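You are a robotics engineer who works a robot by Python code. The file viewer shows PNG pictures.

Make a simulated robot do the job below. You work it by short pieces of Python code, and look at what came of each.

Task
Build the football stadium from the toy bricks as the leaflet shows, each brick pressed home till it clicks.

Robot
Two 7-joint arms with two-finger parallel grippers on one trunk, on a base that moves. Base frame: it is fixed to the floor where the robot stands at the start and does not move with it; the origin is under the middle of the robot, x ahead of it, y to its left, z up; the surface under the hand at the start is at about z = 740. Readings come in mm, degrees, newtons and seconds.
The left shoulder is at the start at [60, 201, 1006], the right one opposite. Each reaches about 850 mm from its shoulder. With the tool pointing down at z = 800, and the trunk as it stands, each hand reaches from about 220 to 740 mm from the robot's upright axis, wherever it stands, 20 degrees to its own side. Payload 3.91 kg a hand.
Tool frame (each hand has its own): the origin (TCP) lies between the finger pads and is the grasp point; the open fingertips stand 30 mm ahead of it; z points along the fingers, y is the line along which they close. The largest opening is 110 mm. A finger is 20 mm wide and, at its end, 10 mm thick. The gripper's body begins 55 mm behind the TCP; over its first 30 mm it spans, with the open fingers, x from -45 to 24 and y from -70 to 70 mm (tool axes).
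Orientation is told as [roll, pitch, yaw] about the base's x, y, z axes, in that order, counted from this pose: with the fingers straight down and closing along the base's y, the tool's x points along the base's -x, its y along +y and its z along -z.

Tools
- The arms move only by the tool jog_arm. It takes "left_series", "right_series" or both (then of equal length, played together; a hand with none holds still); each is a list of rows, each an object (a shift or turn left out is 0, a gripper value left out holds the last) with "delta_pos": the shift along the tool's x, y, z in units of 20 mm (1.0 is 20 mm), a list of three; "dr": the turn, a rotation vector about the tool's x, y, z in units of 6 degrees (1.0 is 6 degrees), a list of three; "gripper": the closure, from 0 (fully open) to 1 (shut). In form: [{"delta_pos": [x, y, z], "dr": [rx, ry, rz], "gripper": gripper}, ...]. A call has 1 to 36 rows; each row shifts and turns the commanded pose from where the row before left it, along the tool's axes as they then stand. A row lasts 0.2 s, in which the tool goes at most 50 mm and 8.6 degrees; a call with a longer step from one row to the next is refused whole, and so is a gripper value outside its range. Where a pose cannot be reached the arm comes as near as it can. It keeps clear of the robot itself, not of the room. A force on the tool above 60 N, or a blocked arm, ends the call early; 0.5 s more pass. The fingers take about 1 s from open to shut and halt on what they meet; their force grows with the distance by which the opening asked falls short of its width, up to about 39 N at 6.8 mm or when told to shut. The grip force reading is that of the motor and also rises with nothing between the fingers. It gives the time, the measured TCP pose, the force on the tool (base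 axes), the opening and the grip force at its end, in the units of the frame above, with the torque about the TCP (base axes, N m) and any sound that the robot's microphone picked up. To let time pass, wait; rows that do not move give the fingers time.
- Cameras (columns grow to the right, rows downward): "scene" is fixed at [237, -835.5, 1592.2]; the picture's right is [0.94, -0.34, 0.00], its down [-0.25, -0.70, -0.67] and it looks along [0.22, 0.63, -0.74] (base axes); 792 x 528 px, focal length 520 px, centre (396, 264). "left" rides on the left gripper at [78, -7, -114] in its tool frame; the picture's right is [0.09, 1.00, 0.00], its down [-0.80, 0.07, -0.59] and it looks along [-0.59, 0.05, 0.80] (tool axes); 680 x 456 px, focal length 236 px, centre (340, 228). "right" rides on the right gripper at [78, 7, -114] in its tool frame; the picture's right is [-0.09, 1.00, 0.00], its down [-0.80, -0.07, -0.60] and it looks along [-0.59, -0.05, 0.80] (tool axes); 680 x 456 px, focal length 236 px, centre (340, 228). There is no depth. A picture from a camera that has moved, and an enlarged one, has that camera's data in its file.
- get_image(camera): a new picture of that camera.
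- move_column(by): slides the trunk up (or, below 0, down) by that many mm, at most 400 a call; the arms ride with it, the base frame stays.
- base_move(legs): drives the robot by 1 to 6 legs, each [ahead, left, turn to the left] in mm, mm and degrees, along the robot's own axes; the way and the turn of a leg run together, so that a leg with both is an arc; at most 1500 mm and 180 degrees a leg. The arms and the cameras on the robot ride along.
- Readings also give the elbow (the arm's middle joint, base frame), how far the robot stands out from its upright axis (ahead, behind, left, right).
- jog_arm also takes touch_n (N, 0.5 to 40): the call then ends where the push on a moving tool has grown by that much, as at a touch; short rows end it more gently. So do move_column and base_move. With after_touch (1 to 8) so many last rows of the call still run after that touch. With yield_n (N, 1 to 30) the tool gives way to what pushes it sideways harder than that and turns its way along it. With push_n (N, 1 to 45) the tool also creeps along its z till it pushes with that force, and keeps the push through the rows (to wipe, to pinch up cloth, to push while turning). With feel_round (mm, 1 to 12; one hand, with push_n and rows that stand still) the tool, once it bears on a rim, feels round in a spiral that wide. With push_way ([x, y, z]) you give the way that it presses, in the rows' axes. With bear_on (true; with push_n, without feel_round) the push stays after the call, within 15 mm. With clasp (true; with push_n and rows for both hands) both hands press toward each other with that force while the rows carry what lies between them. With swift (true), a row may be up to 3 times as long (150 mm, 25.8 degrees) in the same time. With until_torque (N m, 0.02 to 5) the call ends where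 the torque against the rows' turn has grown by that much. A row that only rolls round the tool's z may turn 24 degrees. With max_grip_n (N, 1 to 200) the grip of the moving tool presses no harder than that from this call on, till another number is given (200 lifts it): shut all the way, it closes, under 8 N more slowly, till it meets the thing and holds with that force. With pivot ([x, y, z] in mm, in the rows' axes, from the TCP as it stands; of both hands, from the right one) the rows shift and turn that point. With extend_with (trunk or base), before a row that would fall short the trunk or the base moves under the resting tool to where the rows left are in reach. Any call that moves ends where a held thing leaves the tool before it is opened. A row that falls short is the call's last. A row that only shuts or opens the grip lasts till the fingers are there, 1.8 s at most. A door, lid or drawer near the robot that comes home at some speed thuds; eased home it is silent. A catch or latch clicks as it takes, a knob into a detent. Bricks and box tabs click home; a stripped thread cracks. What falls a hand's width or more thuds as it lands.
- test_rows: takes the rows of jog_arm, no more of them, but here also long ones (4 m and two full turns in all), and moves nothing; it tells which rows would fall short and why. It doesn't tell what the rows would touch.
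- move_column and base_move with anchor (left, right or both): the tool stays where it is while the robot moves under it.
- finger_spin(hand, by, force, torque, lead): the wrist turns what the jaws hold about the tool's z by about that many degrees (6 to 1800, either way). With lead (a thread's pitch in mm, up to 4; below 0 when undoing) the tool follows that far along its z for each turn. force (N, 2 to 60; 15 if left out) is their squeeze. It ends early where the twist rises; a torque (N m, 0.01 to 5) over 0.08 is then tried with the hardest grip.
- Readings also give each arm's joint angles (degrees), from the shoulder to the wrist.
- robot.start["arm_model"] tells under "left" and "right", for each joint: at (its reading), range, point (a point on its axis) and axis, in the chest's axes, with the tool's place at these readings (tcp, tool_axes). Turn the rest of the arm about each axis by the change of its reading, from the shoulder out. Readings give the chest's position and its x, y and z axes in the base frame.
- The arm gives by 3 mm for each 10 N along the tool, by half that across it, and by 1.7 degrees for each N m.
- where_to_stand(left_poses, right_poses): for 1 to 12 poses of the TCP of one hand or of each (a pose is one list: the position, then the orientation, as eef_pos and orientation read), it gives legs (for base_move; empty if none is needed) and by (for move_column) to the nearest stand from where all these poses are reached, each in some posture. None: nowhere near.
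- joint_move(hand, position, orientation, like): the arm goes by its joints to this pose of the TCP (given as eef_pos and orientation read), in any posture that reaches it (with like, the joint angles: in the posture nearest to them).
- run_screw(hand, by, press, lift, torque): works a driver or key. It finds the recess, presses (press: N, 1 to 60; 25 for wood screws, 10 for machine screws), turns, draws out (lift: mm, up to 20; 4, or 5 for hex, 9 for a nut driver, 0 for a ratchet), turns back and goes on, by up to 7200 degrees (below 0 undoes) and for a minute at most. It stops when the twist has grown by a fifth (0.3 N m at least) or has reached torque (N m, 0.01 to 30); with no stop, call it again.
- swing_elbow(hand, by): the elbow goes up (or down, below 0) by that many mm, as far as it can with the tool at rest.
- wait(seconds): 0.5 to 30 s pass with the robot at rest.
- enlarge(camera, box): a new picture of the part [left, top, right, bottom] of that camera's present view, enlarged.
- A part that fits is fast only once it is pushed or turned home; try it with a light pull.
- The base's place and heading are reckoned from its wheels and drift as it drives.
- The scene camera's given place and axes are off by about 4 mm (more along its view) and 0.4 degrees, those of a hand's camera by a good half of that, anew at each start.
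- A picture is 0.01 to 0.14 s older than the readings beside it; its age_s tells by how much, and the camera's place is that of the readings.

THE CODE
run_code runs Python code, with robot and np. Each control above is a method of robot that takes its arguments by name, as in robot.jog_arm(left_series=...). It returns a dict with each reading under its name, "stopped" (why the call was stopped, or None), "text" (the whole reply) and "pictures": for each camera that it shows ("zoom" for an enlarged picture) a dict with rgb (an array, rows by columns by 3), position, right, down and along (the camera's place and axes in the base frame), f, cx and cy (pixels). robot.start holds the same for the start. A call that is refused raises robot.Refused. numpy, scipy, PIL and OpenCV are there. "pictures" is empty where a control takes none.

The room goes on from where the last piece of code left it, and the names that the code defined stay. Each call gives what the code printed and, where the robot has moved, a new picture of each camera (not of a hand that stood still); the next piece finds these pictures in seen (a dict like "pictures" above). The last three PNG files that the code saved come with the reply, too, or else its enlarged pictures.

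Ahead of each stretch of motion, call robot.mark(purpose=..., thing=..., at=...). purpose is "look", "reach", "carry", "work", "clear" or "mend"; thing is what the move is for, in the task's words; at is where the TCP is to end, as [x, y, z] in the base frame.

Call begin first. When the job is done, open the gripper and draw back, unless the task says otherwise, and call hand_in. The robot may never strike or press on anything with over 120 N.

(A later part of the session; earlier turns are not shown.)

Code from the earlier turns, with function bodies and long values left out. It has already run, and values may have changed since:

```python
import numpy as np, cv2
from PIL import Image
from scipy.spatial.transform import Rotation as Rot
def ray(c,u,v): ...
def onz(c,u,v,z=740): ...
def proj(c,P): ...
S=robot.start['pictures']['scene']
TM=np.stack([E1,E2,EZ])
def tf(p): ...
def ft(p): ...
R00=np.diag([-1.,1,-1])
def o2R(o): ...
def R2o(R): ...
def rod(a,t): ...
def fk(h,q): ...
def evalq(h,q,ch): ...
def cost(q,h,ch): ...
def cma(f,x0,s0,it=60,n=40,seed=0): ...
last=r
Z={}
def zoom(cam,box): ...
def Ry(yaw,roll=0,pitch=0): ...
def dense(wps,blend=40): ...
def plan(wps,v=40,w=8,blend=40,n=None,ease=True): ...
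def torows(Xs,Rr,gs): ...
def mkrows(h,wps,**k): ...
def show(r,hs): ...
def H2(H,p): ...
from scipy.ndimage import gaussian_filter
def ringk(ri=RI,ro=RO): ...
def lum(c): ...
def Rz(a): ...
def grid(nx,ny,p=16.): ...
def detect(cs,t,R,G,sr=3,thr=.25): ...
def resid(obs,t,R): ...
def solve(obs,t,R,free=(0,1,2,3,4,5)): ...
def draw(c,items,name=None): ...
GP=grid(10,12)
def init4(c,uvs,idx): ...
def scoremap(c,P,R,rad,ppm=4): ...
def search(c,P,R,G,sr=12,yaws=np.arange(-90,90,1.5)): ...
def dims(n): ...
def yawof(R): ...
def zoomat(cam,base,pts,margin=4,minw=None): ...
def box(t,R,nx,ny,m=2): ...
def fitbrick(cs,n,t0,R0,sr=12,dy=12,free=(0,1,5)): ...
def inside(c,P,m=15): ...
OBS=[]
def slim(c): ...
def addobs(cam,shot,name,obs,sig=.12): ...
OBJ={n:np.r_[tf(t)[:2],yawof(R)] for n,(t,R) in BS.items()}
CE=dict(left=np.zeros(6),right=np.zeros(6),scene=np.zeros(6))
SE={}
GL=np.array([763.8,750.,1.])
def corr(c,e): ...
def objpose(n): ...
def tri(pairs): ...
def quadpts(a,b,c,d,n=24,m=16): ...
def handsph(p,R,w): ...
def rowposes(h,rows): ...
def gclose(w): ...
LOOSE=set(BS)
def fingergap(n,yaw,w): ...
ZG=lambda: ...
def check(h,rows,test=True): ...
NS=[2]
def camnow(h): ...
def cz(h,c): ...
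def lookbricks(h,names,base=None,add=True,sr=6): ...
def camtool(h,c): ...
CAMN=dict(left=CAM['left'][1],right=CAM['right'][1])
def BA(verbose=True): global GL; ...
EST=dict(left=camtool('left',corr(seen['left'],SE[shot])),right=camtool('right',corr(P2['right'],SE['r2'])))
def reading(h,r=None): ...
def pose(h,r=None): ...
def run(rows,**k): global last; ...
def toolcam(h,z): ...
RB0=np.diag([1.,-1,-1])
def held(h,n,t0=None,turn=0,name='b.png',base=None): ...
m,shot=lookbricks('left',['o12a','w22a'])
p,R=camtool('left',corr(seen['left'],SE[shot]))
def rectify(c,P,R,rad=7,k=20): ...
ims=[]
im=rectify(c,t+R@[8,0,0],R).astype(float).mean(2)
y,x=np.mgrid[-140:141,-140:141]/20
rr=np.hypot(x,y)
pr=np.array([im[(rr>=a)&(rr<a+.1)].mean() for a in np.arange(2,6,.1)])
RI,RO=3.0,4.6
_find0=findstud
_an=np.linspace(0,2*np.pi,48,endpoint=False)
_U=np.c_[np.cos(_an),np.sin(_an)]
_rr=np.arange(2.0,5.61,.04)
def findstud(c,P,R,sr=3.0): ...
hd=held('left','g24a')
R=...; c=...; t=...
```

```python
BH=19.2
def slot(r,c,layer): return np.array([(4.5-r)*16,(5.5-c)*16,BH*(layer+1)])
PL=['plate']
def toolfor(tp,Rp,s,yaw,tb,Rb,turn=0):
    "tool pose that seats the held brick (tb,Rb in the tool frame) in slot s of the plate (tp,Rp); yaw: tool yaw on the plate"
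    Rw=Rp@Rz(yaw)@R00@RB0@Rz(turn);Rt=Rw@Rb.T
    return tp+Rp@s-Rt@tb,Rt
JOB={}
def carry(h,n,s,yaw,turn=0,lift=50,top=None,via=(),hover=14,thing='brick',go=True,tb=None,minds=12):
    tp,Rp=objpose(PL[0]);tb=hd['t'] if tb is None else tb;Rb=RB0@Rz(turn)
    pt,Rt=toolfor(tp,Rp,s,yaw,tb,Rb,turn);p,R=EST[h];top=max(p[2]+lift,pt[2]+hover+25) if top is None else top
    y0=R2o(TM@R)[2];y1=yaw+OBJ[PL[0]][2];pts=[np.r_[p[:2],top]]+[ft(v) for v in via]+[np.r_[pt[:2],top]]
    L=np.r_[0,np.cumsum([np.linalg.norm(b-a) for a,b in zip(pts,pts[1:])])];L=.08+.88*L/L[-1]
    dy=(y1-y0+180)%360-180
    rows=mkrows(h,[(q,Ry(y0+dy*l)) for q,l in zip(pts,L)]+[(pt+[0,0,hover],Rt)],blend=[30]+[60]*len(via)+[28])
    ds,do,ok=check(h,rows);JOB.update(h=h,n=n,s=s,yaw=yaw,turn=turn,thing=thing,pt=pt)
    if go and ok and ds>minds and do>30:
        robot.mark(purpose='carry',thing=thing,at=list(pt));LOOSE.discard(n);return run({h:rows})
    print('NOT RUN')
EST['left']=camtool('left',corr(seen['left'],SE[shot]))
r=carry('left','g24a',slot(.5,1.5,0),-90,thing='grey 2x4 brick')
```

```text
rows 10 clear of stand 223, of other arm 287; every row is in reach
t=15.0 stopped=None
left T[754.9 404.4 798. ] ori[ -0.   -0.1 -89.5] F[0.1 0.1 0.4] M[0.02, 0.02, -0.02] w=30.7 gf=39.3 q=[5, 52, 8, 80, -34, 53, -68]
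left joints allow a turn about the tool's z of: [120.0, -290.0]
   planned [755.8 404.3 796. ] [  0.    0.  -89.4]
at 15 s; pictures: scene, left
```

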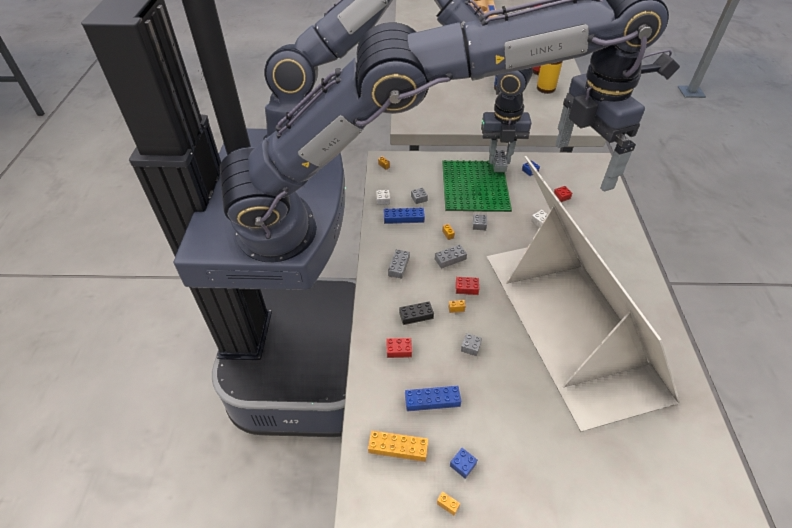

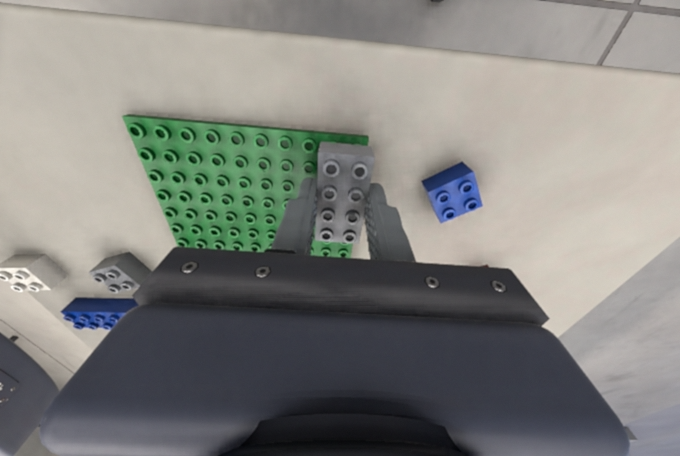

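```python
PLACED=[]   # (name, slot, nx along plate x, ny along plate y)
def occluded(c_pos,X,boxes):
    "is X hidden from c_pos by one of the boxes (t,R,half sizes)"
    for t,R,hs in boxes:
        o=R.T@(X-t);d=R.T@(c_pos-X);d=np.where(np.abs(d)<1e-9,1e-9,d);a=(-hs-o)/d;b=(hs-o)/d
        lo=np.minimum(a,b).max();hi=np.maximum(a,b).min()
        if hi>max(lo,0) and lo<1: return True
    return False
def allstuds():
    G=[GP]+[grid(nx,ny)+s for n,s,nx,ny in PLACED];return np.vstack(G)
def visible(c,t,R,G,w,hb=None,skip=None):
    boxes=[(t+R@(s-[0,0,4.6+9.6]),R,np.array([nx*8,ny*8,9.6])) for n,s,nx,ny in PLACED]
    boxes+=[(np.array([0,s*(w/2+6),-12]),np.eye(3),np.array([11,7,42.])) for s in(-1,1)]+[(np.array([0,s*(w/2+10),-20]),np.eye(3),np.array([11,11,33.])) for s in(-1,1)]+[(np.array([-10,0,-75]),np.eye(3),np.array([36,72,22.]))]
    if hb is not None: boxes.append(hb)
    return np.array([not any(occluded(c['position'],t+R@(g+d),boxes) for d in([4.6,0,0],[-4.6,0,0],[0,4.6,0],[0,-4.6,0])) for g in G])
def platefit(h,base=None,hb=None,add=True,sr=5,only_plate=False):
    base=base or seen[h];p,Rt=camtool(h,base);tp,Rp=objpose(PL[0]);t=Rt.T@(tp-p);R=Rt.T@Rp;bc=toolcam(h,base)
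    G=GP if only_plate else allstuds();G=G[visible(bc,t,R,G,last[h+'_width'],hb)];X=t+G@R.T;uv=proj(bc,X)
    d=X-bc['position'];inc=-(d@R[:,2])/np.linalg.norm(d,axis=1)
    m=(uv[:,0]>10)&(uv[:,0]<670)&(uv[:,1]>10)&(uv[:,1]<450)&(inc>.62);G=G[m];uv=uv[m]
    a=uv.min(0)-16;b=uv.max(0)+16;nxz=int(np.ceil((b[0]-a[0])/170));nyz=int(np.ceil((b[1]-a[1])/125));zs=[]
    for i in range(nxz):
        for j in range(nyz):
            cx=a[0]+(i+.5)*(b[0]-a[0])/nxz;cy=a[1]+(j+.5)*(b[1]-a[1])/nyz
            if not((np.abs(uv-[cx,cy])<[90,60]).all(1)).any(): continue
            x0=np.clip(cx-100,0,480);y0=np.clip(cy-67,0,322);zs.append(zoom(h,[x0,y0,int(x0)+200,int(y0)+134]))
    cs=[toolcam(h,z) for z in zs]
    # coarse shift by vote
    offs=[f[2] for g in G[::max(1,len(G)//25)] for c in cs for f in [_find0(c,t+R@g,R,sr)] if f is not None and f[1]>.35]
    off=np.median(offs,0);t=t+R@np.r_[off,0]
    for srr in(2.,1.):
        obs=detect(cs,t,R,G,srr,.33);t,R=solve(obs,t,R)
    e=np.linalg.norm(resid(obs,t,R),axis=1);obs=[o for o,x in zip(obs,e) if x<max(.12,3*np.median(e))];t,R=solve(obs,t,R);e=resid(obs,t,R)
    print('plate: n %d/%d res %.3f'%(len(obs),len(G),e.std()),'world',tf(p+Rt@t),Rot.from_matrix(TM@Rt@R).as_euler('xyz',degrees=True).round(2).tolist(),'first shift',off)
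    shot=None
    if add:
        NS[0]+=1;shot=h[0]+str(NS[0]);Gm=np.array([o[1] for o in obs]);lo=Gm.min(0);hi=Gm.max(0)
        G2=np.array([[x,y,0] for x in(lo[0],hi[0]) for y in(lo[1],hi[1])]);addobs(h,shot,PL[0],[(base,g,proj(bc,t+R@g)) for g in G2],.06)
    return dict(t=t,R=R,obs=obs,cs=cs,shot=shot,G=np.array([o[1] for o in obs]),bc=bc)
def align(free6=False):
    "measures at the hover; gives the tool's move (tool frame) that seats the brick"
    global hd,pf
    h,n=JOB['h'],JOB['n'];turn=JOB['turn'];nx,ny=dims(n)
    hd=held(h,n,hd['t'],turn);tb,Rb=(hd['t6'],hd['R6']) if free6 else (hd['t'],hd['R'])
    pf=platefit(h,hb=(tb+Rb@[0,0,-12],Rb,np.array([nx*8+.5,ny*8+.5,12.])))
    pt,Rt=toolfor(pf['t'],pf['R'],JOB['s'],JOB['yaw'],tb,Rb,turn)
    e=pf['R'].T@(tb-pf['t'])-JOB['s']
    print('brick off seat (plate axes)',e.round(2).tolist(),'tool move',pt.round(2).tolist(),'turn',np.degrees(Rot.from_matrix(Rt).as_rotvec()).round(2).tolist())
    JOB.update(mv=(pt,Rt),up=pf['R'][:,2],tb=tb,Rb=Rb,e=e)
    big=dict(pf['bc']);big['rgb']=cv2.resize(big['rgb'][:300,40:640],None,fx=2,fy=2,interpolation=cv2.INTER_CUBIC);big.update(f=big['f']*2,cx=(big['cx']-40)*2,cy=big['cy']*2)
    draw(big,[(pf['t'],pf['R'],pf['G'])],'a.png')
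align(True)
```

```text
held6 [-0.38, -0.69, 13.26] [-0.19, 0.41, -0.19] res 0.015
held4 [-0.15, -0.71, 12.86] [0.0, 0.0, -0.18] n 8 res 0.032
plate: n 31/31 res 0.016 world [690.7 339.7 749.5] [-0.01, -0.01, 0.56] first shift [-0.2  0.7]
brick off seat (plate axes) [-0.04, -0.71, 14.69] tool move [0.62, 0.08, 14.69] turn [0.15, 0.5, -0.49]
at 15 s; pictures: b.png, a.png
```

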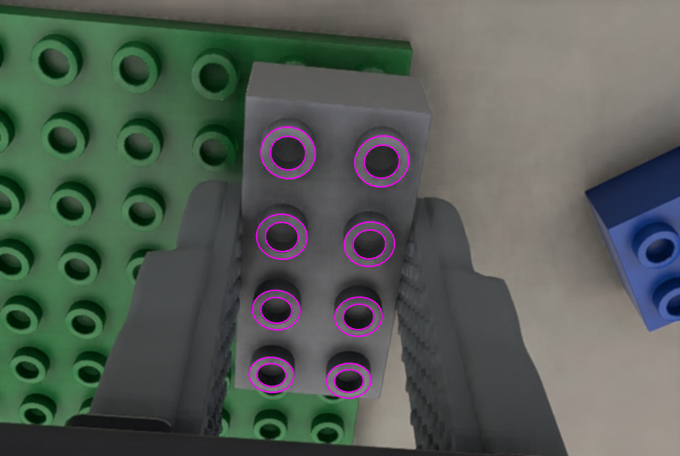

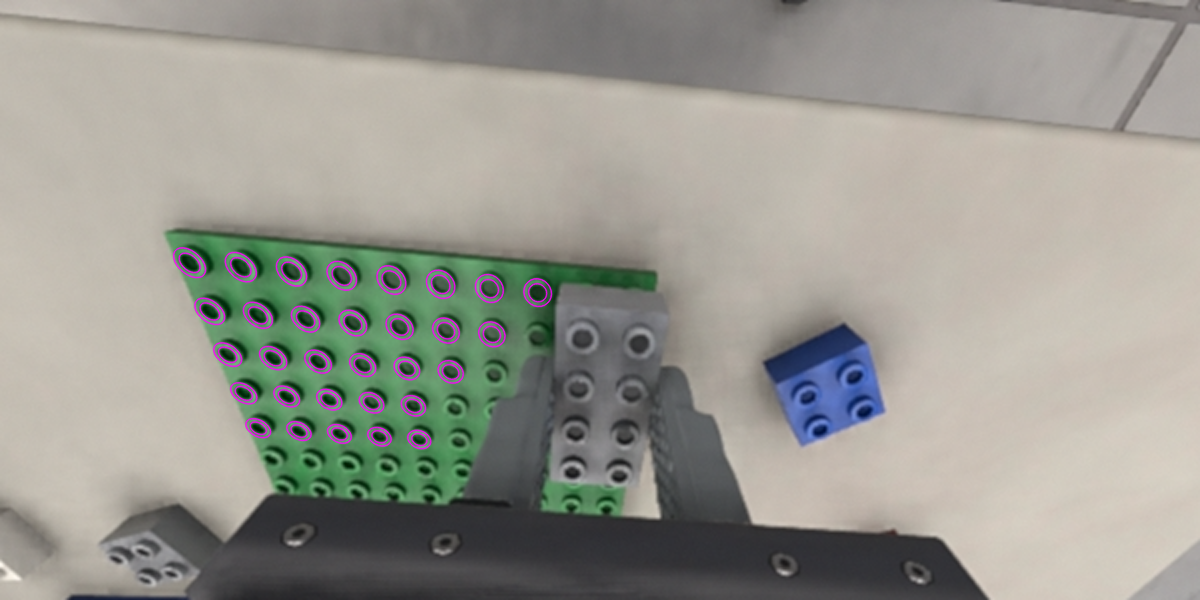

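```python
def addbricks(h,names,shot,base=None):
    base=base or seen[h]
    for n in names:
        t0,R0=objpose(n);nx,ny=dims(n);bc=cz(h,base)
        if not inside(bc,t0,20): continue
        z=zoomat(h,bc,box(t0,R0,nx,ny,4));c=cz(h,z);t,R,s,obs=fitbrick([c],n,t0,R0,sr=6,dy=4.5)
        if s>.45 and len(obs)>=2: addobs(h,shot,n,[(z,)+o[1:] for o in obs],.12);print(n,tf(t),yawof(R).round(1),round(s,2))
addbricks('left',['b22b'],pf['shot']);BA();print(OBJ['plate'],SE[pf['shot']])
EST['left']=camtool('left',corr(seen['left'],SE[pf['shot']]))
def pressrows(h,over,mv=None,step=1.5):
    pt,Rt=mv or JOB['mv'];up=JOB['up'];H0=-(pt@up);I=np.eye(3)
    hs=[]
    if H0>11: hs.append((H0+6.5)/2)
    hs+=[6.5]+list(np.arange(5,-over-.01,-step))
    Xs=[np.zeros(3)]+[pt+up*x for x in hs];Rr=[I]+[Rt]*len(hs)
    return torows(np.array(Xs),np.array(Rr),np.ones(len(Xs)))
mv=(np.array([.52,.08,14.8]),Rot.from_rotvec(np.radians([.1,.3,-.49])).as_matrix())
robot.mark(purpose='work',thing='press the grey 2x4 brick home',at=list(JOB['pt']))
z0=reading('left')[0];r=run(dict(left=pressrows('left',7,mv)+[dict(gripper=1.)]*2),touch_n=30);print(reading('left')[0]-z0);print(r['text'])
```

```text
b22b [837.6 403.  762.9] 35.7 0.52
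rms 0.56 GL [762.732, 749.8677, 1.0004] [1.2167, 1.2227, 0.0013]
left [-0.95, -0.06, 2.19, -0.14, -0.1, -0.12] [0.69, 0.89, 1.03, 0.06, 0.07, 0.08]
right [-0.29, 0.46, -3.98, 0.0, 0.06, -0.02] [0.56, 0.83, 1.07, 0.06, 0.07, 0.09]
[691.4 339.8   0.6] [ 0.3  0.3 -0.1  0.   0.  -0. ]
t=17.8 stopped=None
left T[755.9 404.3 786.4] ori[  0.    0.4 -89.2] F[-3.9  4.1 22.6] M[0.09, 0.14, -0.02] w=30.7 gf=38.9 q=[5, 54, 7, 79, -34, 52, -67]
left joints allow a turn about the tool's z of: [120.0, -290.0]
   planned [755.1 404.4 775.1] [ -0.2   0.2 -89.2]
[  0.9  -0.5 -11.6]
time: 17.8
left_eef_pos: [851.0, 103.0, 786.4]
left_orientation: [0.0, 0.4, -110.4]
left_contact_force: [-3.9, 4.1, 22.6]
left_mean force: [-3.34, 3.04, 22.78]
left_moment: [0.09, 0.14, -0.02]
left_width: 30.7
left_grip_force: 38.9
left_joint angles: [4.8, 54.3, 7.3, 79.1, -34.3, 52.1, -67.0]
left_elbow: [669.7, 269.5, 1186.4]
right_eef_pos: [743.3, -299.7, 1103.4]
right_orientation: [0.2, -0.1, -177.3]
right_contact_force: [0.0, 0.0, -0.8]
right_mean force: [-0.33, -0.08, 0.19]
right_moment: [0.02, 0.0, 0.0]
right_width: 110.3
right_grip_force: 0.1
right_joint angles: [-12.9, 47.2, -10.9, 32.4, -12.5, 102.4, 159.0]
right_elbow: [454.0, -201.2, 1236.2]
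left joints allow a turn about the tool's z of: [120.0, -290.0]
trunk travel left (down, up): [-450.0, 140.0]
robot x, y, heading: [255.3, 118.6, -21.0]
stands out: [707.0, 287.0, 361.0, 287.0]
chest position: [254.5, 118.2, 1006.8]
chest axes: [[0.9331, -0.3597, -0.001], [0.3597, 0.9331, 0.0002], [0.0008, -0.0006, 1.0]]
at 18 s; pictures: scene, left, 087_zoom.png
```

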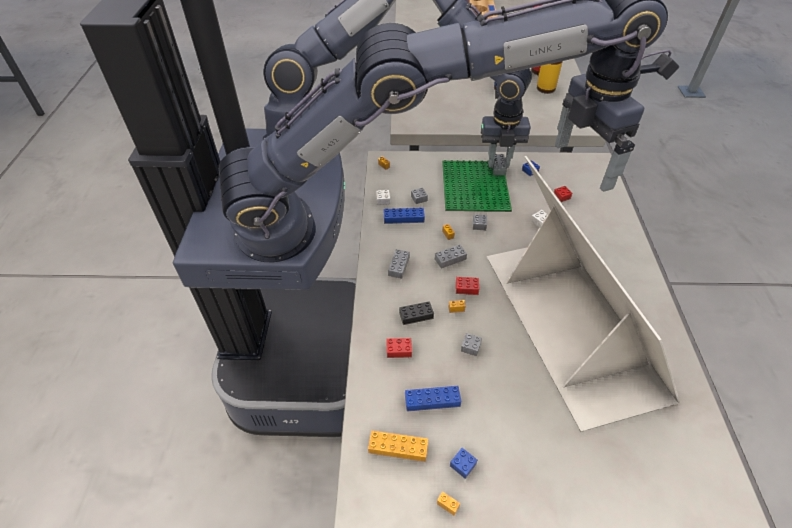

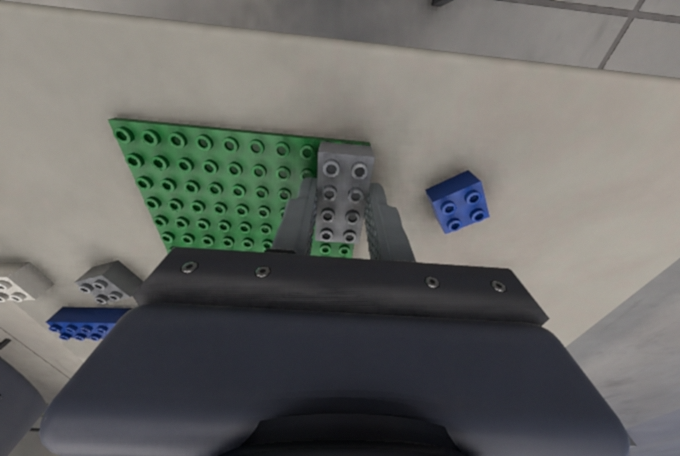

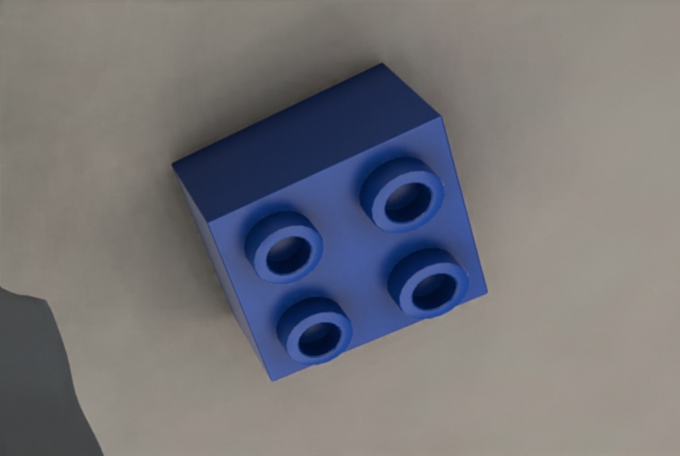

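```python
def state(free6=True):
    global hd,pf
    h,n=JOB['h'],JOB['n'];turn=JOB['turn'];nx,ny=dims(n)
    hd=held(h,n,hd['t'],turn);tb,Rb=hd['t'],hd['R']
    pf=platefit(h,hb=(tb+Rb@[0,0,-12],Rb,np.array([nx*8+.5,ny*8+.5,12.])),add=False)
    Rw=pf['R']@Rz(JOB['yaw'])@R00@RB0@Rz(turn)
    for a,b in((hd['t6'],hd['R6']),(tb,Rb)):
        print('brick off seat',(pf['R'].T@(a-pf['t'])-JOB['s']).round(2).tolist(),Rot.from_matrix(pf['R'].T@b@Rw.T@pf['R']).as_euler('xyz',degrees=True).round(2).tolist())
state()
```

```text
held6 [-0.11, -0.37, 13.16] [-0.16, 0.4, -0.15] res 0.014
held4 [0.12, -0.4, 12.76] [0.0, 0.0, -0.15] n 8 res 0.031
plate: n 31/31 res 0.016 world [691.2 340.4 750.4] [-0.1, -0.04, 0.69] first shift [-0.3  0.5]
brick off seat [-0.02, -0.21, 2.78] [0.08, -0.07, -0.03]
brick off seat [-0.05, 0.02, 3.18] [0.47, 0.09, -0.02]
at 18 s; pictures: b.png
```

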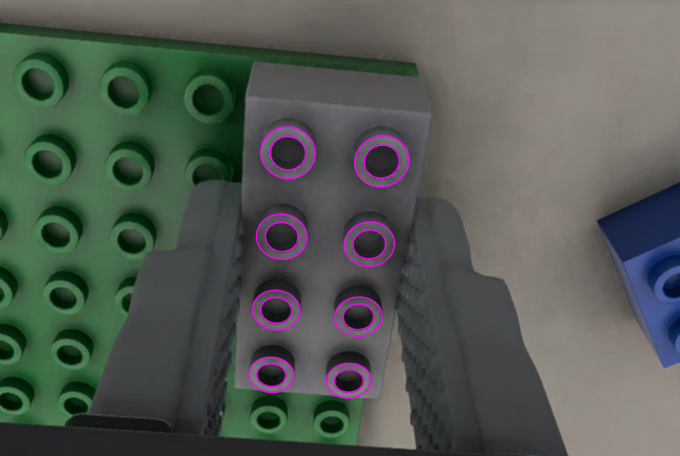

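```python
z0=reading('left')[0];r=run(dict(left=[dict(delta_pos=[0,0,.075],gripper=1.)]*6+[dict(gripper=1.)]*2),touch_n=20);print(reading('left')[0]-z0)
```

```text
t=19.6 stopped=None
left T[755.8 403.2 783.5] ori[  0.    0.4 -89.3] F[-5.8  4.6 36.3] M[0.06, 0.26, -0.08] w=30.7 gf=38.6 q=[5, 55, 7, 79, -34, 52, -67]
left joints allow a turn about the tool's z of: [120.0, -290.0]
heard: click
   planned [755.1 404.5 766.1] [ -0.2   0.2 -89.2]
[-0.5 -1.  -2.9]
at 20 s; pictures: scene, left
```

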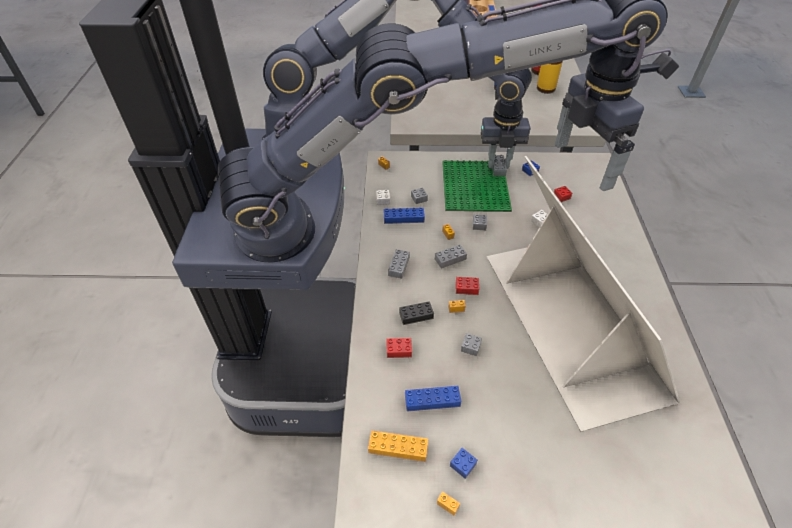

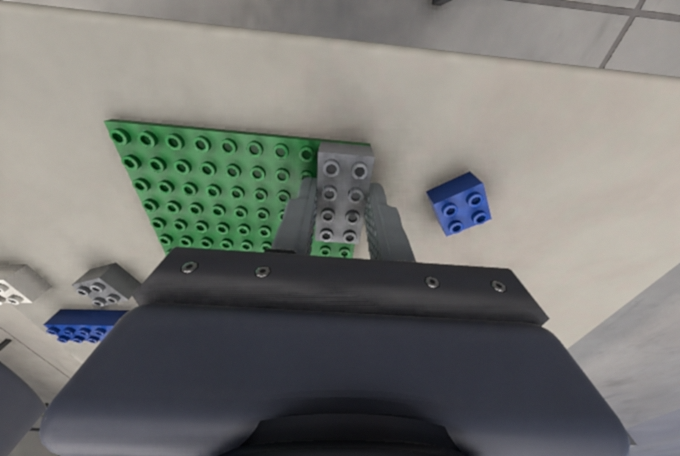

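```python
state()
def letgo(h,relief,nxt,w=None,up=40,blend=30,thing=None,go=True,purpose='clear',at=None):
    "takes the push off, opens, rises and goes on along nxt"
    w=w or last[h+'_width']+15
    rows=[dict(delta_pos=[0,0,-relief/40],gripper=1.)]*2+[dict(gripper=gclose(w))]
    robot.mark(purpose='clear',thing=JOB['thing'],at=list(reading(h)[0]+[0,0,up]))
    p,R=EST[h];p2=p+R@[0,0,-relief];W=[(p2,R,gclose(w)),(p2+[0,0,up],R,gclose(w))]
    for x in nxt: W.append((x[0],W[-1][1] if x[1] is None else x[1],W[-1][2] if len(x)<3 else x[2]))
    rows+=torows(*plan(W,blend=[min(blend,up*.45)]+[55]*max(0,len(nxt)-1)))
    return rows
def placed():
    nx,ny=dims(JOB['n']);along_y=abs((JOB['yaw']+JOB['turn'])%180-90)<1
    PLACED.append((JOB['n'],JOB['s'],ny if along_y else nx,nx if along_y else ny))
placed();print(PLACED)
rows=letgo('left',15,[(ft([560,540,880]),Ry(-55),gclose(56))])
ds,do,ok=check('left',rows)
if ok:
    robot.mark(purpose='clear',thing='grey 2x4 brick',at=list(ft([560,540,880])));r=run(dict(left=rows))
```

```text
held6 [0.01, -0.36, 12.97] [0.0, 0.45, -0.07] res 0.018
held4 [0.27, -0.38, 12.52] [0.0, 0.0, -0.05] n 8 res 0.033
plate: n 32/32 res 0.017 world [692.4 338.9 750.1] [0.01, -0.1, 0.72] first shift [ 1.  -0.9]
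brick off seat [0.06, 0.01, 0.1] [-0.07, 0.08, 0.0]
brick off seat [0.03, 0.27, 0.55] [0.39, 0.08, 0.02]
[('g24a', array([64. , 64. , 19.2]), 2, 4)]
rows 12 clear of stand 221, of other arm 290; every row is in reach
t=22.8 stopped=None
left T[557.9 537.8 880.2] ori[  0.   -0.2 -54.9] F[-0.5 -0.4  1.3] M[-0.02, -0.04, 0.0] w=55.6 gf=0.0 q=[17, 14, -1, 117, -27, 45, -55]
left joints allow a turn about the tool's z of: [130.0, -310.0]
   planned [560. 540. 880.] [  0.   0. -55.]
at 23 s; pictures: scene, left, b.png
```

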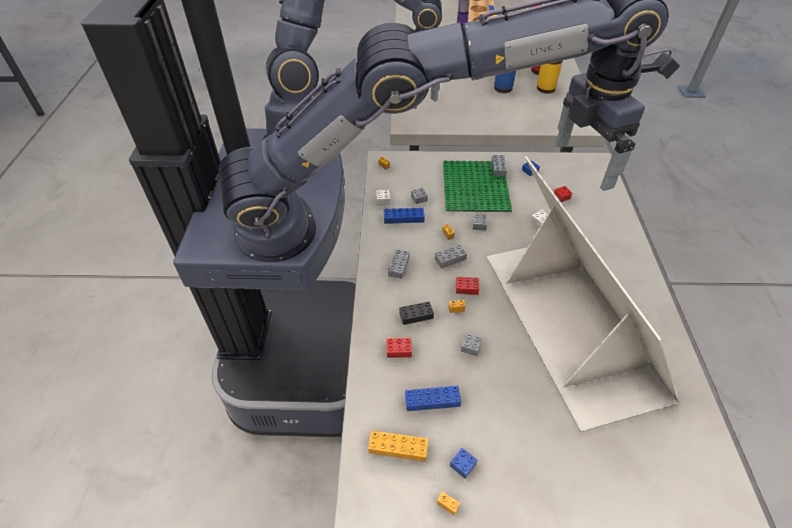

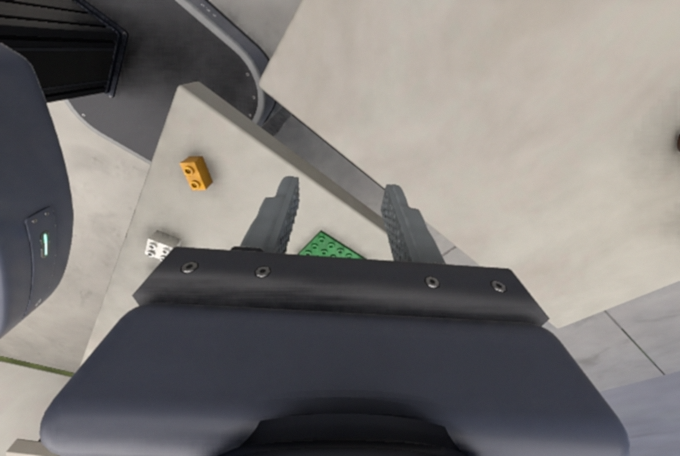

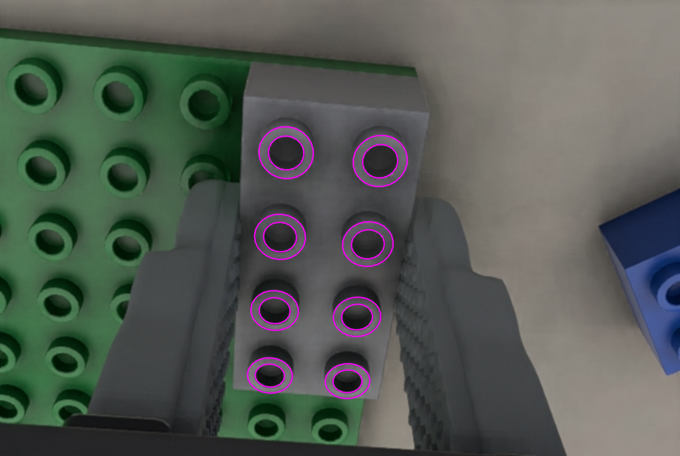

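```python
def sceneplate(verbose=True):
    "plate pose from the fixed camera, with its fitted error applied"
    tp,Rp=objpose(PL[0]);c=corr(zoom('scene',[425,135,535,215]),CE['scene']);G=allstuds()
    boxes=[(tp+Rp@(s-[0,0,14.2]),Rp,np.array([nx*8,ny*8,9.6])) for n,s,nx,ny in PLACED]
    G=G[[not any(occluded(c['position'],tp+Rp@(g+d),boxes) for d in([4,0,0],[-4,0,0],[0,-4.6,0])) for g in G]]
    t,R=tp,Rp
    for sr in(4,1.5):
        obs=detect([c],t,R,G,sr,.35);t,R=solve(obs,t,R,(0,1,5))
    print('scene plate',tf(t).round(2).tolist(),round(yawof(R),2),'model',OBJ[PL[0]].round(2).tolist(),len(obs),len(G),resid(obs,t,R).std().round(2));return t,R,c
c0=corr(Z['s_plate'],CE['scene']);t,R=objpose('plate');obs=detect([c0],t,R,GP,2,.3);t,R=solve(obs,t,R,(0,1,5));SP0=np.r_[tf(t)[:2],yawof(R)];print('before',SP0.round(2).tolist())
t,R,c=sceneplate()
def approach(h,n,yaw,via=(),w=56,thing='brick',go=True,pre=None,dz=45,minds=15):
    o=OBJ[n];print('finger gap',fingergap(n,yaw,w));tgt=ft([o[0],o[1],ZG()+dz])
    W=list(via)+[(tgt+[0,0,35],Ry(yaw),gclose(w)),(tgt,Ry(yaw),gclose(w))]
    rows=mkrows(h,W,blend=[70]*len(via)+[35]) if pre is None else letgo(h,nxt=W,**pre)
    ds,do,ok=check(h,rows);NEXT[h]=dict(n=n,yaw=yaw,w=w,thing=thing)
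    if go and ok and ds>minds and do>30:
        robot.mark(purpose='reach',thing=thing,at=list(ft([o[0],o[1],ZG()])))
        if pre is None: return run({h:rows})
        robot.mark(purpose='clear',thing=JOB['thing'],at=list(reading(h)[0]+[0,0,40]))
        return run({h:rows})
    print('NOT RUN')
NEXT={}
o=OBJ['g24c'];approach('right','g24c',o[2]-180,via=[(ft([600,30,1095]),Ry(-153),gclose(85)),(ft([590,70,900]),Ry(-153),gclose(60))],thing='grey 2x4 brick',go=False)
```

```text
before [691.44, 339.88, 0.65]
scene plate [692.34, 339.04, 749.87] 0.61 model [691.41, 339.81, 0.63] 120 120 0.04
finger gap (np.float64(19.1), 'o12b')
rows 14 clear of stand 17, of other arm 317; every row is in reach
NOT RUN
at 23 s; pictures: scene, 103_zoom.png
```

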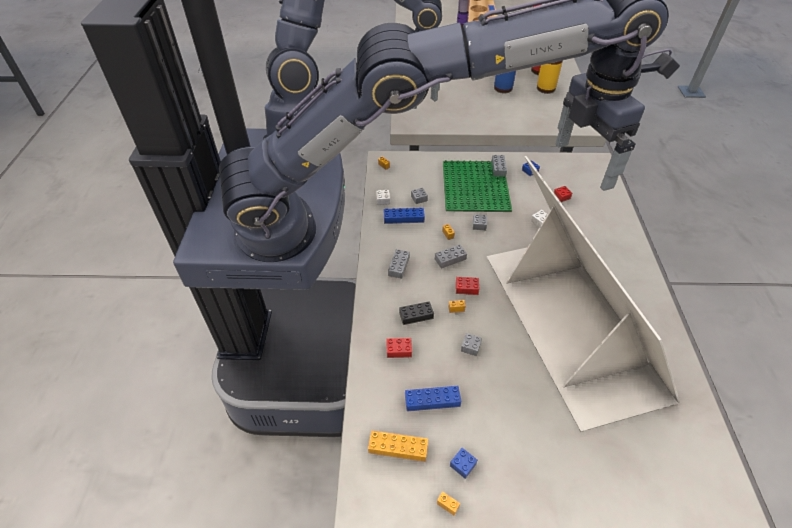

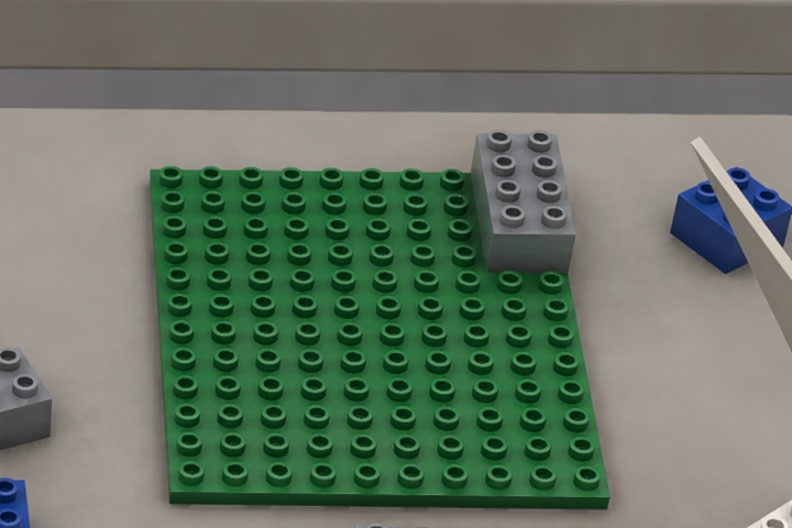

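```python
def newplate():
    t,R,c=sceneplate();k='plate%d'%(len([n for n in OBJ if n.startswith('plate')]))
    OBJ[k]=np.r_[tf(t)[:2],yawof(R)];PL[0]=k
    G2=np.array([[x,y,0.] for x in(-60,60) for y in(-70,70)]);addobs('scene','s_',k,[(S,g,proj(corr(S,CE['scene']),t+R@g)) for g in G2],.08)
# tie the first plate pose to the fixed camera in the same way
OBS[:]=[o for o in OBS if not(o[0]=='scene' and o[2]=='plate')]
t=ft([SP0[0],SP0[1],GL[1]]);R=TM.T@Rz(SP0[2]);addobs('scene','s_','plate',[(S,np.array([x,y,0.]),proj(corr(S,CE['scene']),t+R@np.array([x,y,0.]))) for x in(-60,60) for y in(-70,70)],.08)
newplate();BA(False)
def approach(h,n,yaw,via=(),w=56,thing='brick',go=True,pre=None,dz=45,minds=15,drop=35):
    o=OBJ[n];print('finger gap',fingergap(n,yaw,w));tgt=ft([o[0],o[1],ZG()+dz])
    W=list(via)+([(tgt+[0,0,drop],Ry(yaw),gclose(w))] if drop else [])+[(tgt,Ry(yaw),gclose(w))]
    rows=mkrows(h,W,blend=[70]*len(via)+[35]) if pre is None else letgo(h,nxt=W,**pre)
    ds,do,ok=check(h,rows);NEXT[h]=dict(n=n,yaw=yaw,w=w,thing=thing)
    if go and ok and ds>minds and do>30:
        if pre is not None:
            run({h:rows[:3]});rows=rows[3:]
        robot.mark(purpose='reach',thing=thing,at=list(ft([o[0],o[1],ZG()])))
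        return run({h:rows})
    print('NOT RUN')
o=OBJ['g24c'];r=approach('right','g24c',o[2]-180,via=[(ft([580,40,1100]),Ry(-153),gclose(85)),(ft([575,72,865]),Ry(-153),gclose(60))],thing='grey 2x4 brick',drop=0,dz=40,minds=28)
```

```text
scene plate [692.33, 339.04, 749.87] 0.61 model [691.41, 339.81, 0.63] 120 120 0.04
finger gap (np.float64(19.1), 'o12b')
rows 14 clear of stand 31, of other arm 320; every row is in reach
t=27.2 stopped=None
right T[619.5  86.7 815.8] ori[   0.1    0.  -153.2] F[-0.9  0.2  0.4] M[0.02, 0.0, -0.01] w=55.9 gf=0.0 q=[-43, 48, -40, 110, 16, 35, 153]
right joints allow a turn about the tool's z of: [60.0, -360.0]
   planned [619.1  86.4 816.9] [   0.    0. -153.]
at 27 s; pictures: scene, right, 106_zoom.png
```

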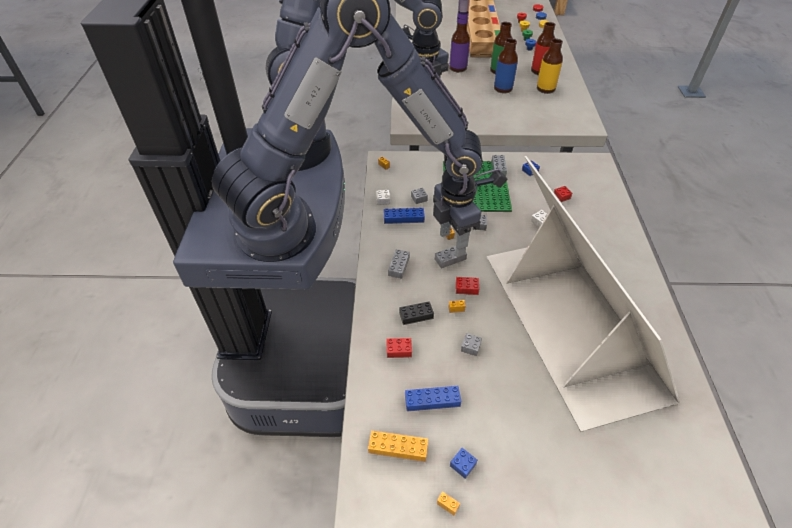

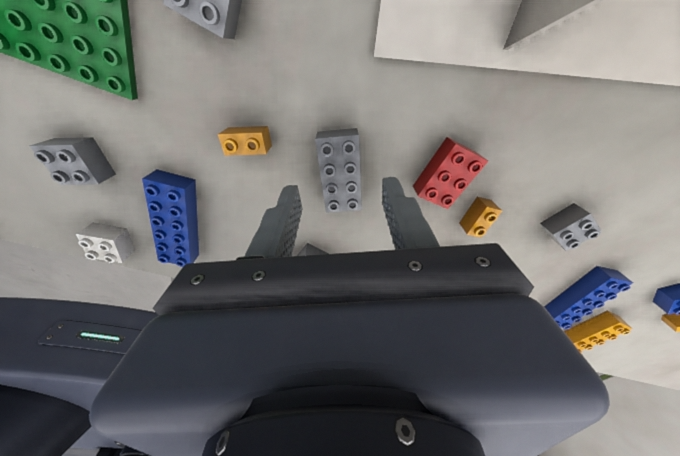

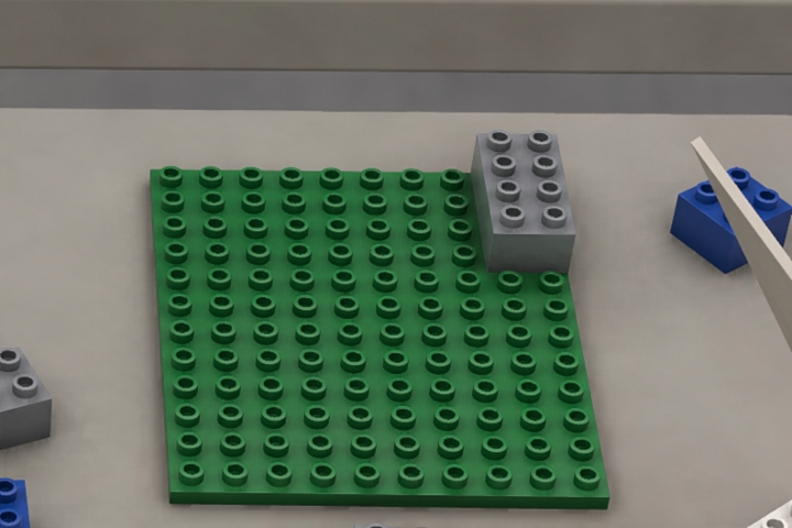

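```python
def pick(h,others=(),zt=13.8,dx=0.,turn=0):
    global hd
    N=NEXT[h];n=N['n'];base=camnow(h)
    m,shot=lookbricks(h,[n]+list(others),base=base);assert n in m
    BA(False);EST[h]=camtool(h,corr(base,SE[shot]));o=OBJ[n]
    yaw=o[2]+round((N['yaw']-o[2])/90)*90;R=Ry(yaw);g=ft([o[0],o[1],GL[0]+zt])-R@[dx,0,0]
    print('shot err',SE[shot].round(2).tolist(),'move',tf(g-EST[h][0]),'CE',CE[h].round(2).tolist());assert np.linalg.norm((g-EST[h][0])[:2])<8
    nx,ny=dims(n);wb=16*(ny if turn==0 else nx)
    rows=mkrows(h,[(g+[0,0,18],R),(g,None,gclose(wb+16))],v=20,blend=9)
    robot.mark(purpose='reach',thing=N['thing'],at=list(g))
    r=run({h:rows+[dict(gripper=1.)]});assert r['stopped'] is None and abs(r[h+'_width']-wb+1.3)<1.5
    hd=held(h,n,np.array([dx,0,zt]),turn,base=camnow(h))
pick('right',['o12b','r23a','o12c','b26a','g22a'])
```

```text
g24c [619.8  84.8 762.7] d [ 0.7 -1.6  0. ] yaw 26.9 s 0.77 n 8 res 0.02
o12b [617.5 160.9 762.7] d [ 0.7 -1.6  0. ] yaw -66.1 s 0.69 n 2 res 0.01
r23a [651.3   2.1 762.7] d [ 0.6 -1.5  0. ] yaw -2.3 s 0.66 n 6 res 0.02
o12c [627.1 -52.3 762.7] d [ 0.6 -1.3  0. ] yaw 7.4 s 0.63 n 2 res 0.01
b26a [514.  212.3 762.7] d [ 0.6 -1.5  0. ] yaw 4.2 s 0.57 n 12 res 0.04
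g22a [550.2 285.  762.7] d [ 0.4 -1.4  0. ] yaw -67.1 s 0.58 n 4 res 0.03
shot err [-1.03, -0.03, -0.06, -0.02, 0.05, 0.02] move [  0.3   0.1 -39.5] CE [-0.94, 0.51, -3.98, -0.01, 0.11, -0.04]
t=29.4 stopped=None
right T[619.9  87.4 778.2] ori[   0.2    0.2 -153.1] F[ 0.8 -0.3 -0.1] M[0.05, -0.01, 0.02] w=30.4 gf=39.3 q=[-39, 53, -36, 110, 18, 29, 151]
right joints allow a turn about the tool's z of: [60.0, -360.0]
   planned [619.2  86.  776.5] [   0.    0. -153.]
held6 [0.11, 0.07, 13.94] [0.15, 0.36, 0.29] res 0.014
held4 [0.32, 0.09, 13.57] [0.0, 0.0, 0.29] n 8 res 0.027
at 29 s; pictures: scene, right, a.png, b.png
```

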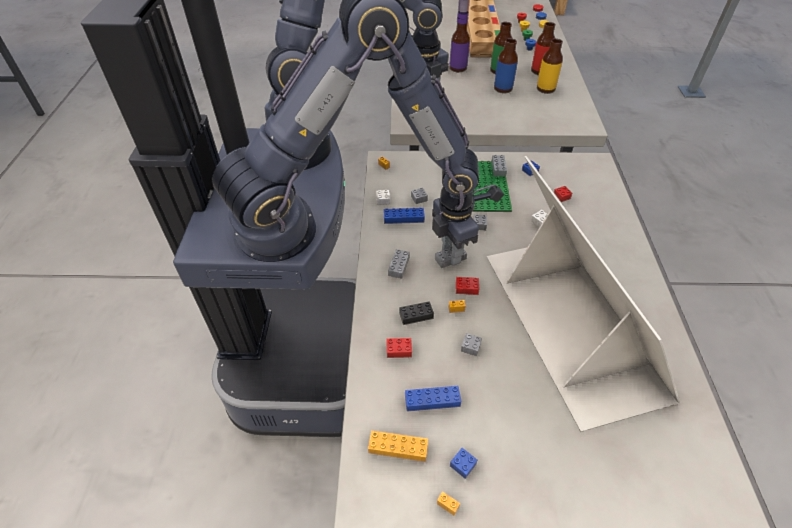

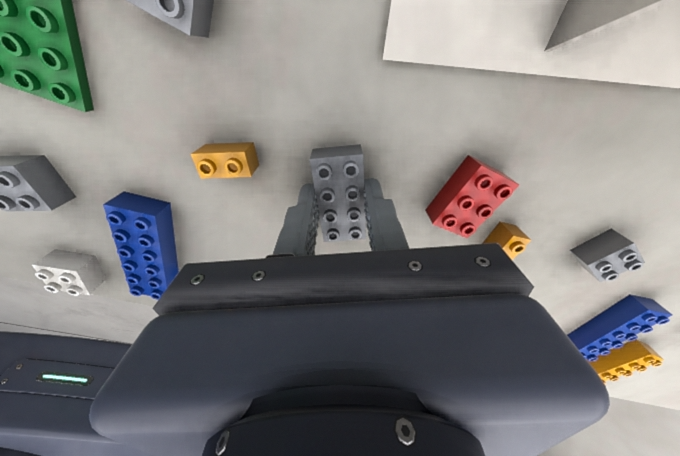

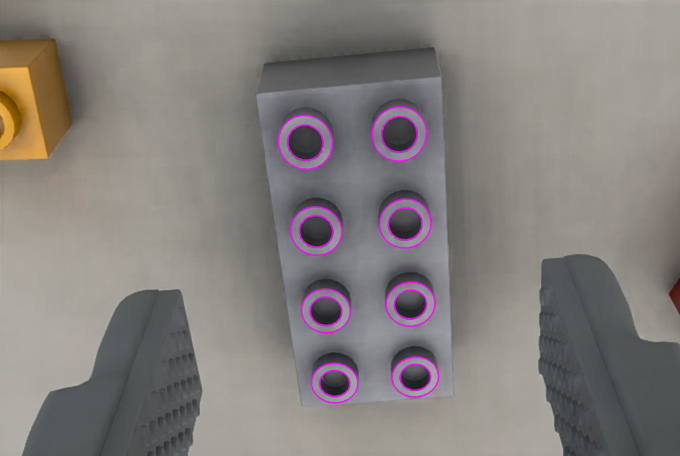

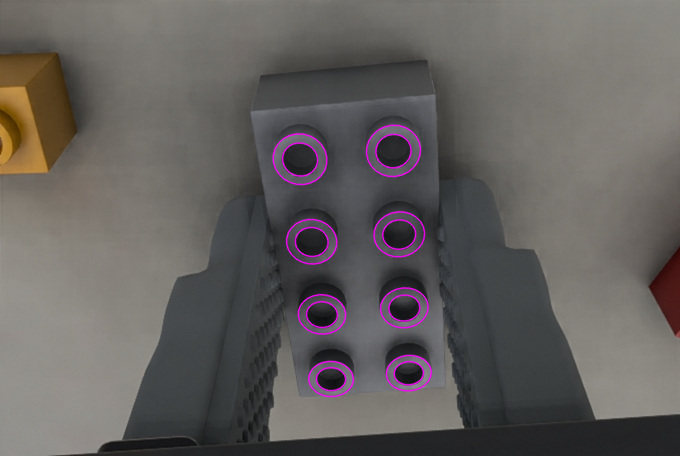

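```python
def carry(h,s,yaw,turn=0,lift=45,top=None,via=(),hover=14,off=(0,0),go=True,minds=20,f0=.08,f1=.96):
    n=NEXT[h]['n'];thing=NEXT[h]['thing']
    tp,Rp=objpose(PL[0]);pt,Rt=toolfor(tp,Rp,s,yaw,hd['t'],hd['R'],turn);ph=pt+Rp@[off[0],off[1],hover]
    p,R=EST[h];top=max(p[2]+lift,pt[2]+hover+22) if top is None else top
    y0=R2o(TM@R)[2];y1=yaw+OBJ[PL[0]][2];pts=[np.r_[p[:2],min(top,p[2]+max(lift,(top-p[2])*.7))]]+[ft(v) for v in via]+[np.r_[ph[:2],top]]
    L=np.r_[0,np.cumsum([np.linalg.norm(b-a) for a,b in zip(pts,pts[1:])])];L=f0+(f1-f0)*L/L[-1]
    dy=(y1-y0+180)%360-180
    rows=mkrows(h,[(q,Ry(y0+dy*l)) for q,l in zip(pts,L)]+[(ph,Rt)],blend=[25]+[60]*len(via)+[20])
    ds,do,ok=check(h,rows);JOB.update(h=h,n=n,s=s,yaw=yaw,turn=turn,thing=thing,pt=pt,off=np.array(off,float))
    if go and ok and ds>minds and do>30:
        robot.mark(purpose='carry',thing=thing,at=list(pt));LOOSE.discard(n);r=run({h:rows});assert r['stopped'] is None
        align();return r
    print('NOT RUN')
def align():
    global hd,pf
    h,n=JOB['h'],JOB['n'];turn=JOB['turn'];nx,ny=dims(n);base=camnow(h)
    hd=held(h,n,hd['t'],turn,base=base);tb,Rb=(hd['t6'],hd['R6']) if len(hd['obs'])>=6 else (hd['t'],hd['R'])
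    pf=platefit(h,base=base,hb=(tb+Rb@[0,0,-12],Rb,np.array([nx*8+.5,ny*8+.5,12.])))
    pt,Rt=toolfor(pf['t'],pf['R'],JOB['s'],JOB['yaw'],tb,Rb,turn)
    e=pf['R'].T@(tb-pf['t'])-JOB['s']
    print('brick off seat (plate axes)',e.round(2).tolist(),'tool move',pt.round(2).tolist(),'turn',np.degrees(Rot.from_matrix(Rt).as_rotvec()).round(2).tolist())
    JOB.update(mv=(pt,Rt),up=pf['R'][:,2],tb=tb,Rb=Rb,e=e,Rp=pf['R'])
    BA(False);EST[h]=camtool(h,corr(base,SE[pf['shot']]));print('shot err',SE[pf['shot']].round(2).tolist())
    big=dict(pf['bc']);big['rgb']=cv2.resize(big['rgb'][:300,40:640],None,fx=1.5,fy=1.5,interpolation=cv2.INTER_CUBIC);big.update(f=big['f']*1.5,cx=(big['cx']-40)*1.5,cy=big['cy']*1.5)
    draw(big,[(pf['t'],pf['R'],pf['G'])],'a.png')
r=carry('right',slot(.5,5.5,0),-90,off=(0,-5),via=[(640,200,822)])
```

```text
rows 11 clear of stand 42, of other arm 133; every row is in reach
t=32.1 stopped=None
right T[757.4 333.3 798.2] ori[  0.1   0.2 -90. ] F[ 0.2 -0.2  0.1] M[0.01, -0.02, 0.01] w=30.4 gf=38.5 q=[-40, 80, -21, 46, 5, 66, 121]
right joints allow a turn about the tool's z of: [60.0, -310.0]
   planned [756.1 334.  796.7] [  0.    0.  -89.6]
held6 [0.13, 0.06, 13.93] [0.05, 0.39, 0.26] res 0.018
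held4 [0.36, 0.08, 13.53] [0.0, 0.0, 0.25] n 8 res 0.030
plate: n 75/76 res 0.017 world [692.8 338.7 749.6] [0.0, -0.09, 0.66] first shift [1.  0.1]
brick off seat (plate axes) [-0.06, -6.26, 14.78] tool move [6.16, -0.01, 14.8] turn [0.01, 0.23, -0.27]
shot err [-0.23, 0.11, -0.08, -0.0, -0.05, -0.03]
at 32 s; pictures: scene, right, b.png, a.png
```

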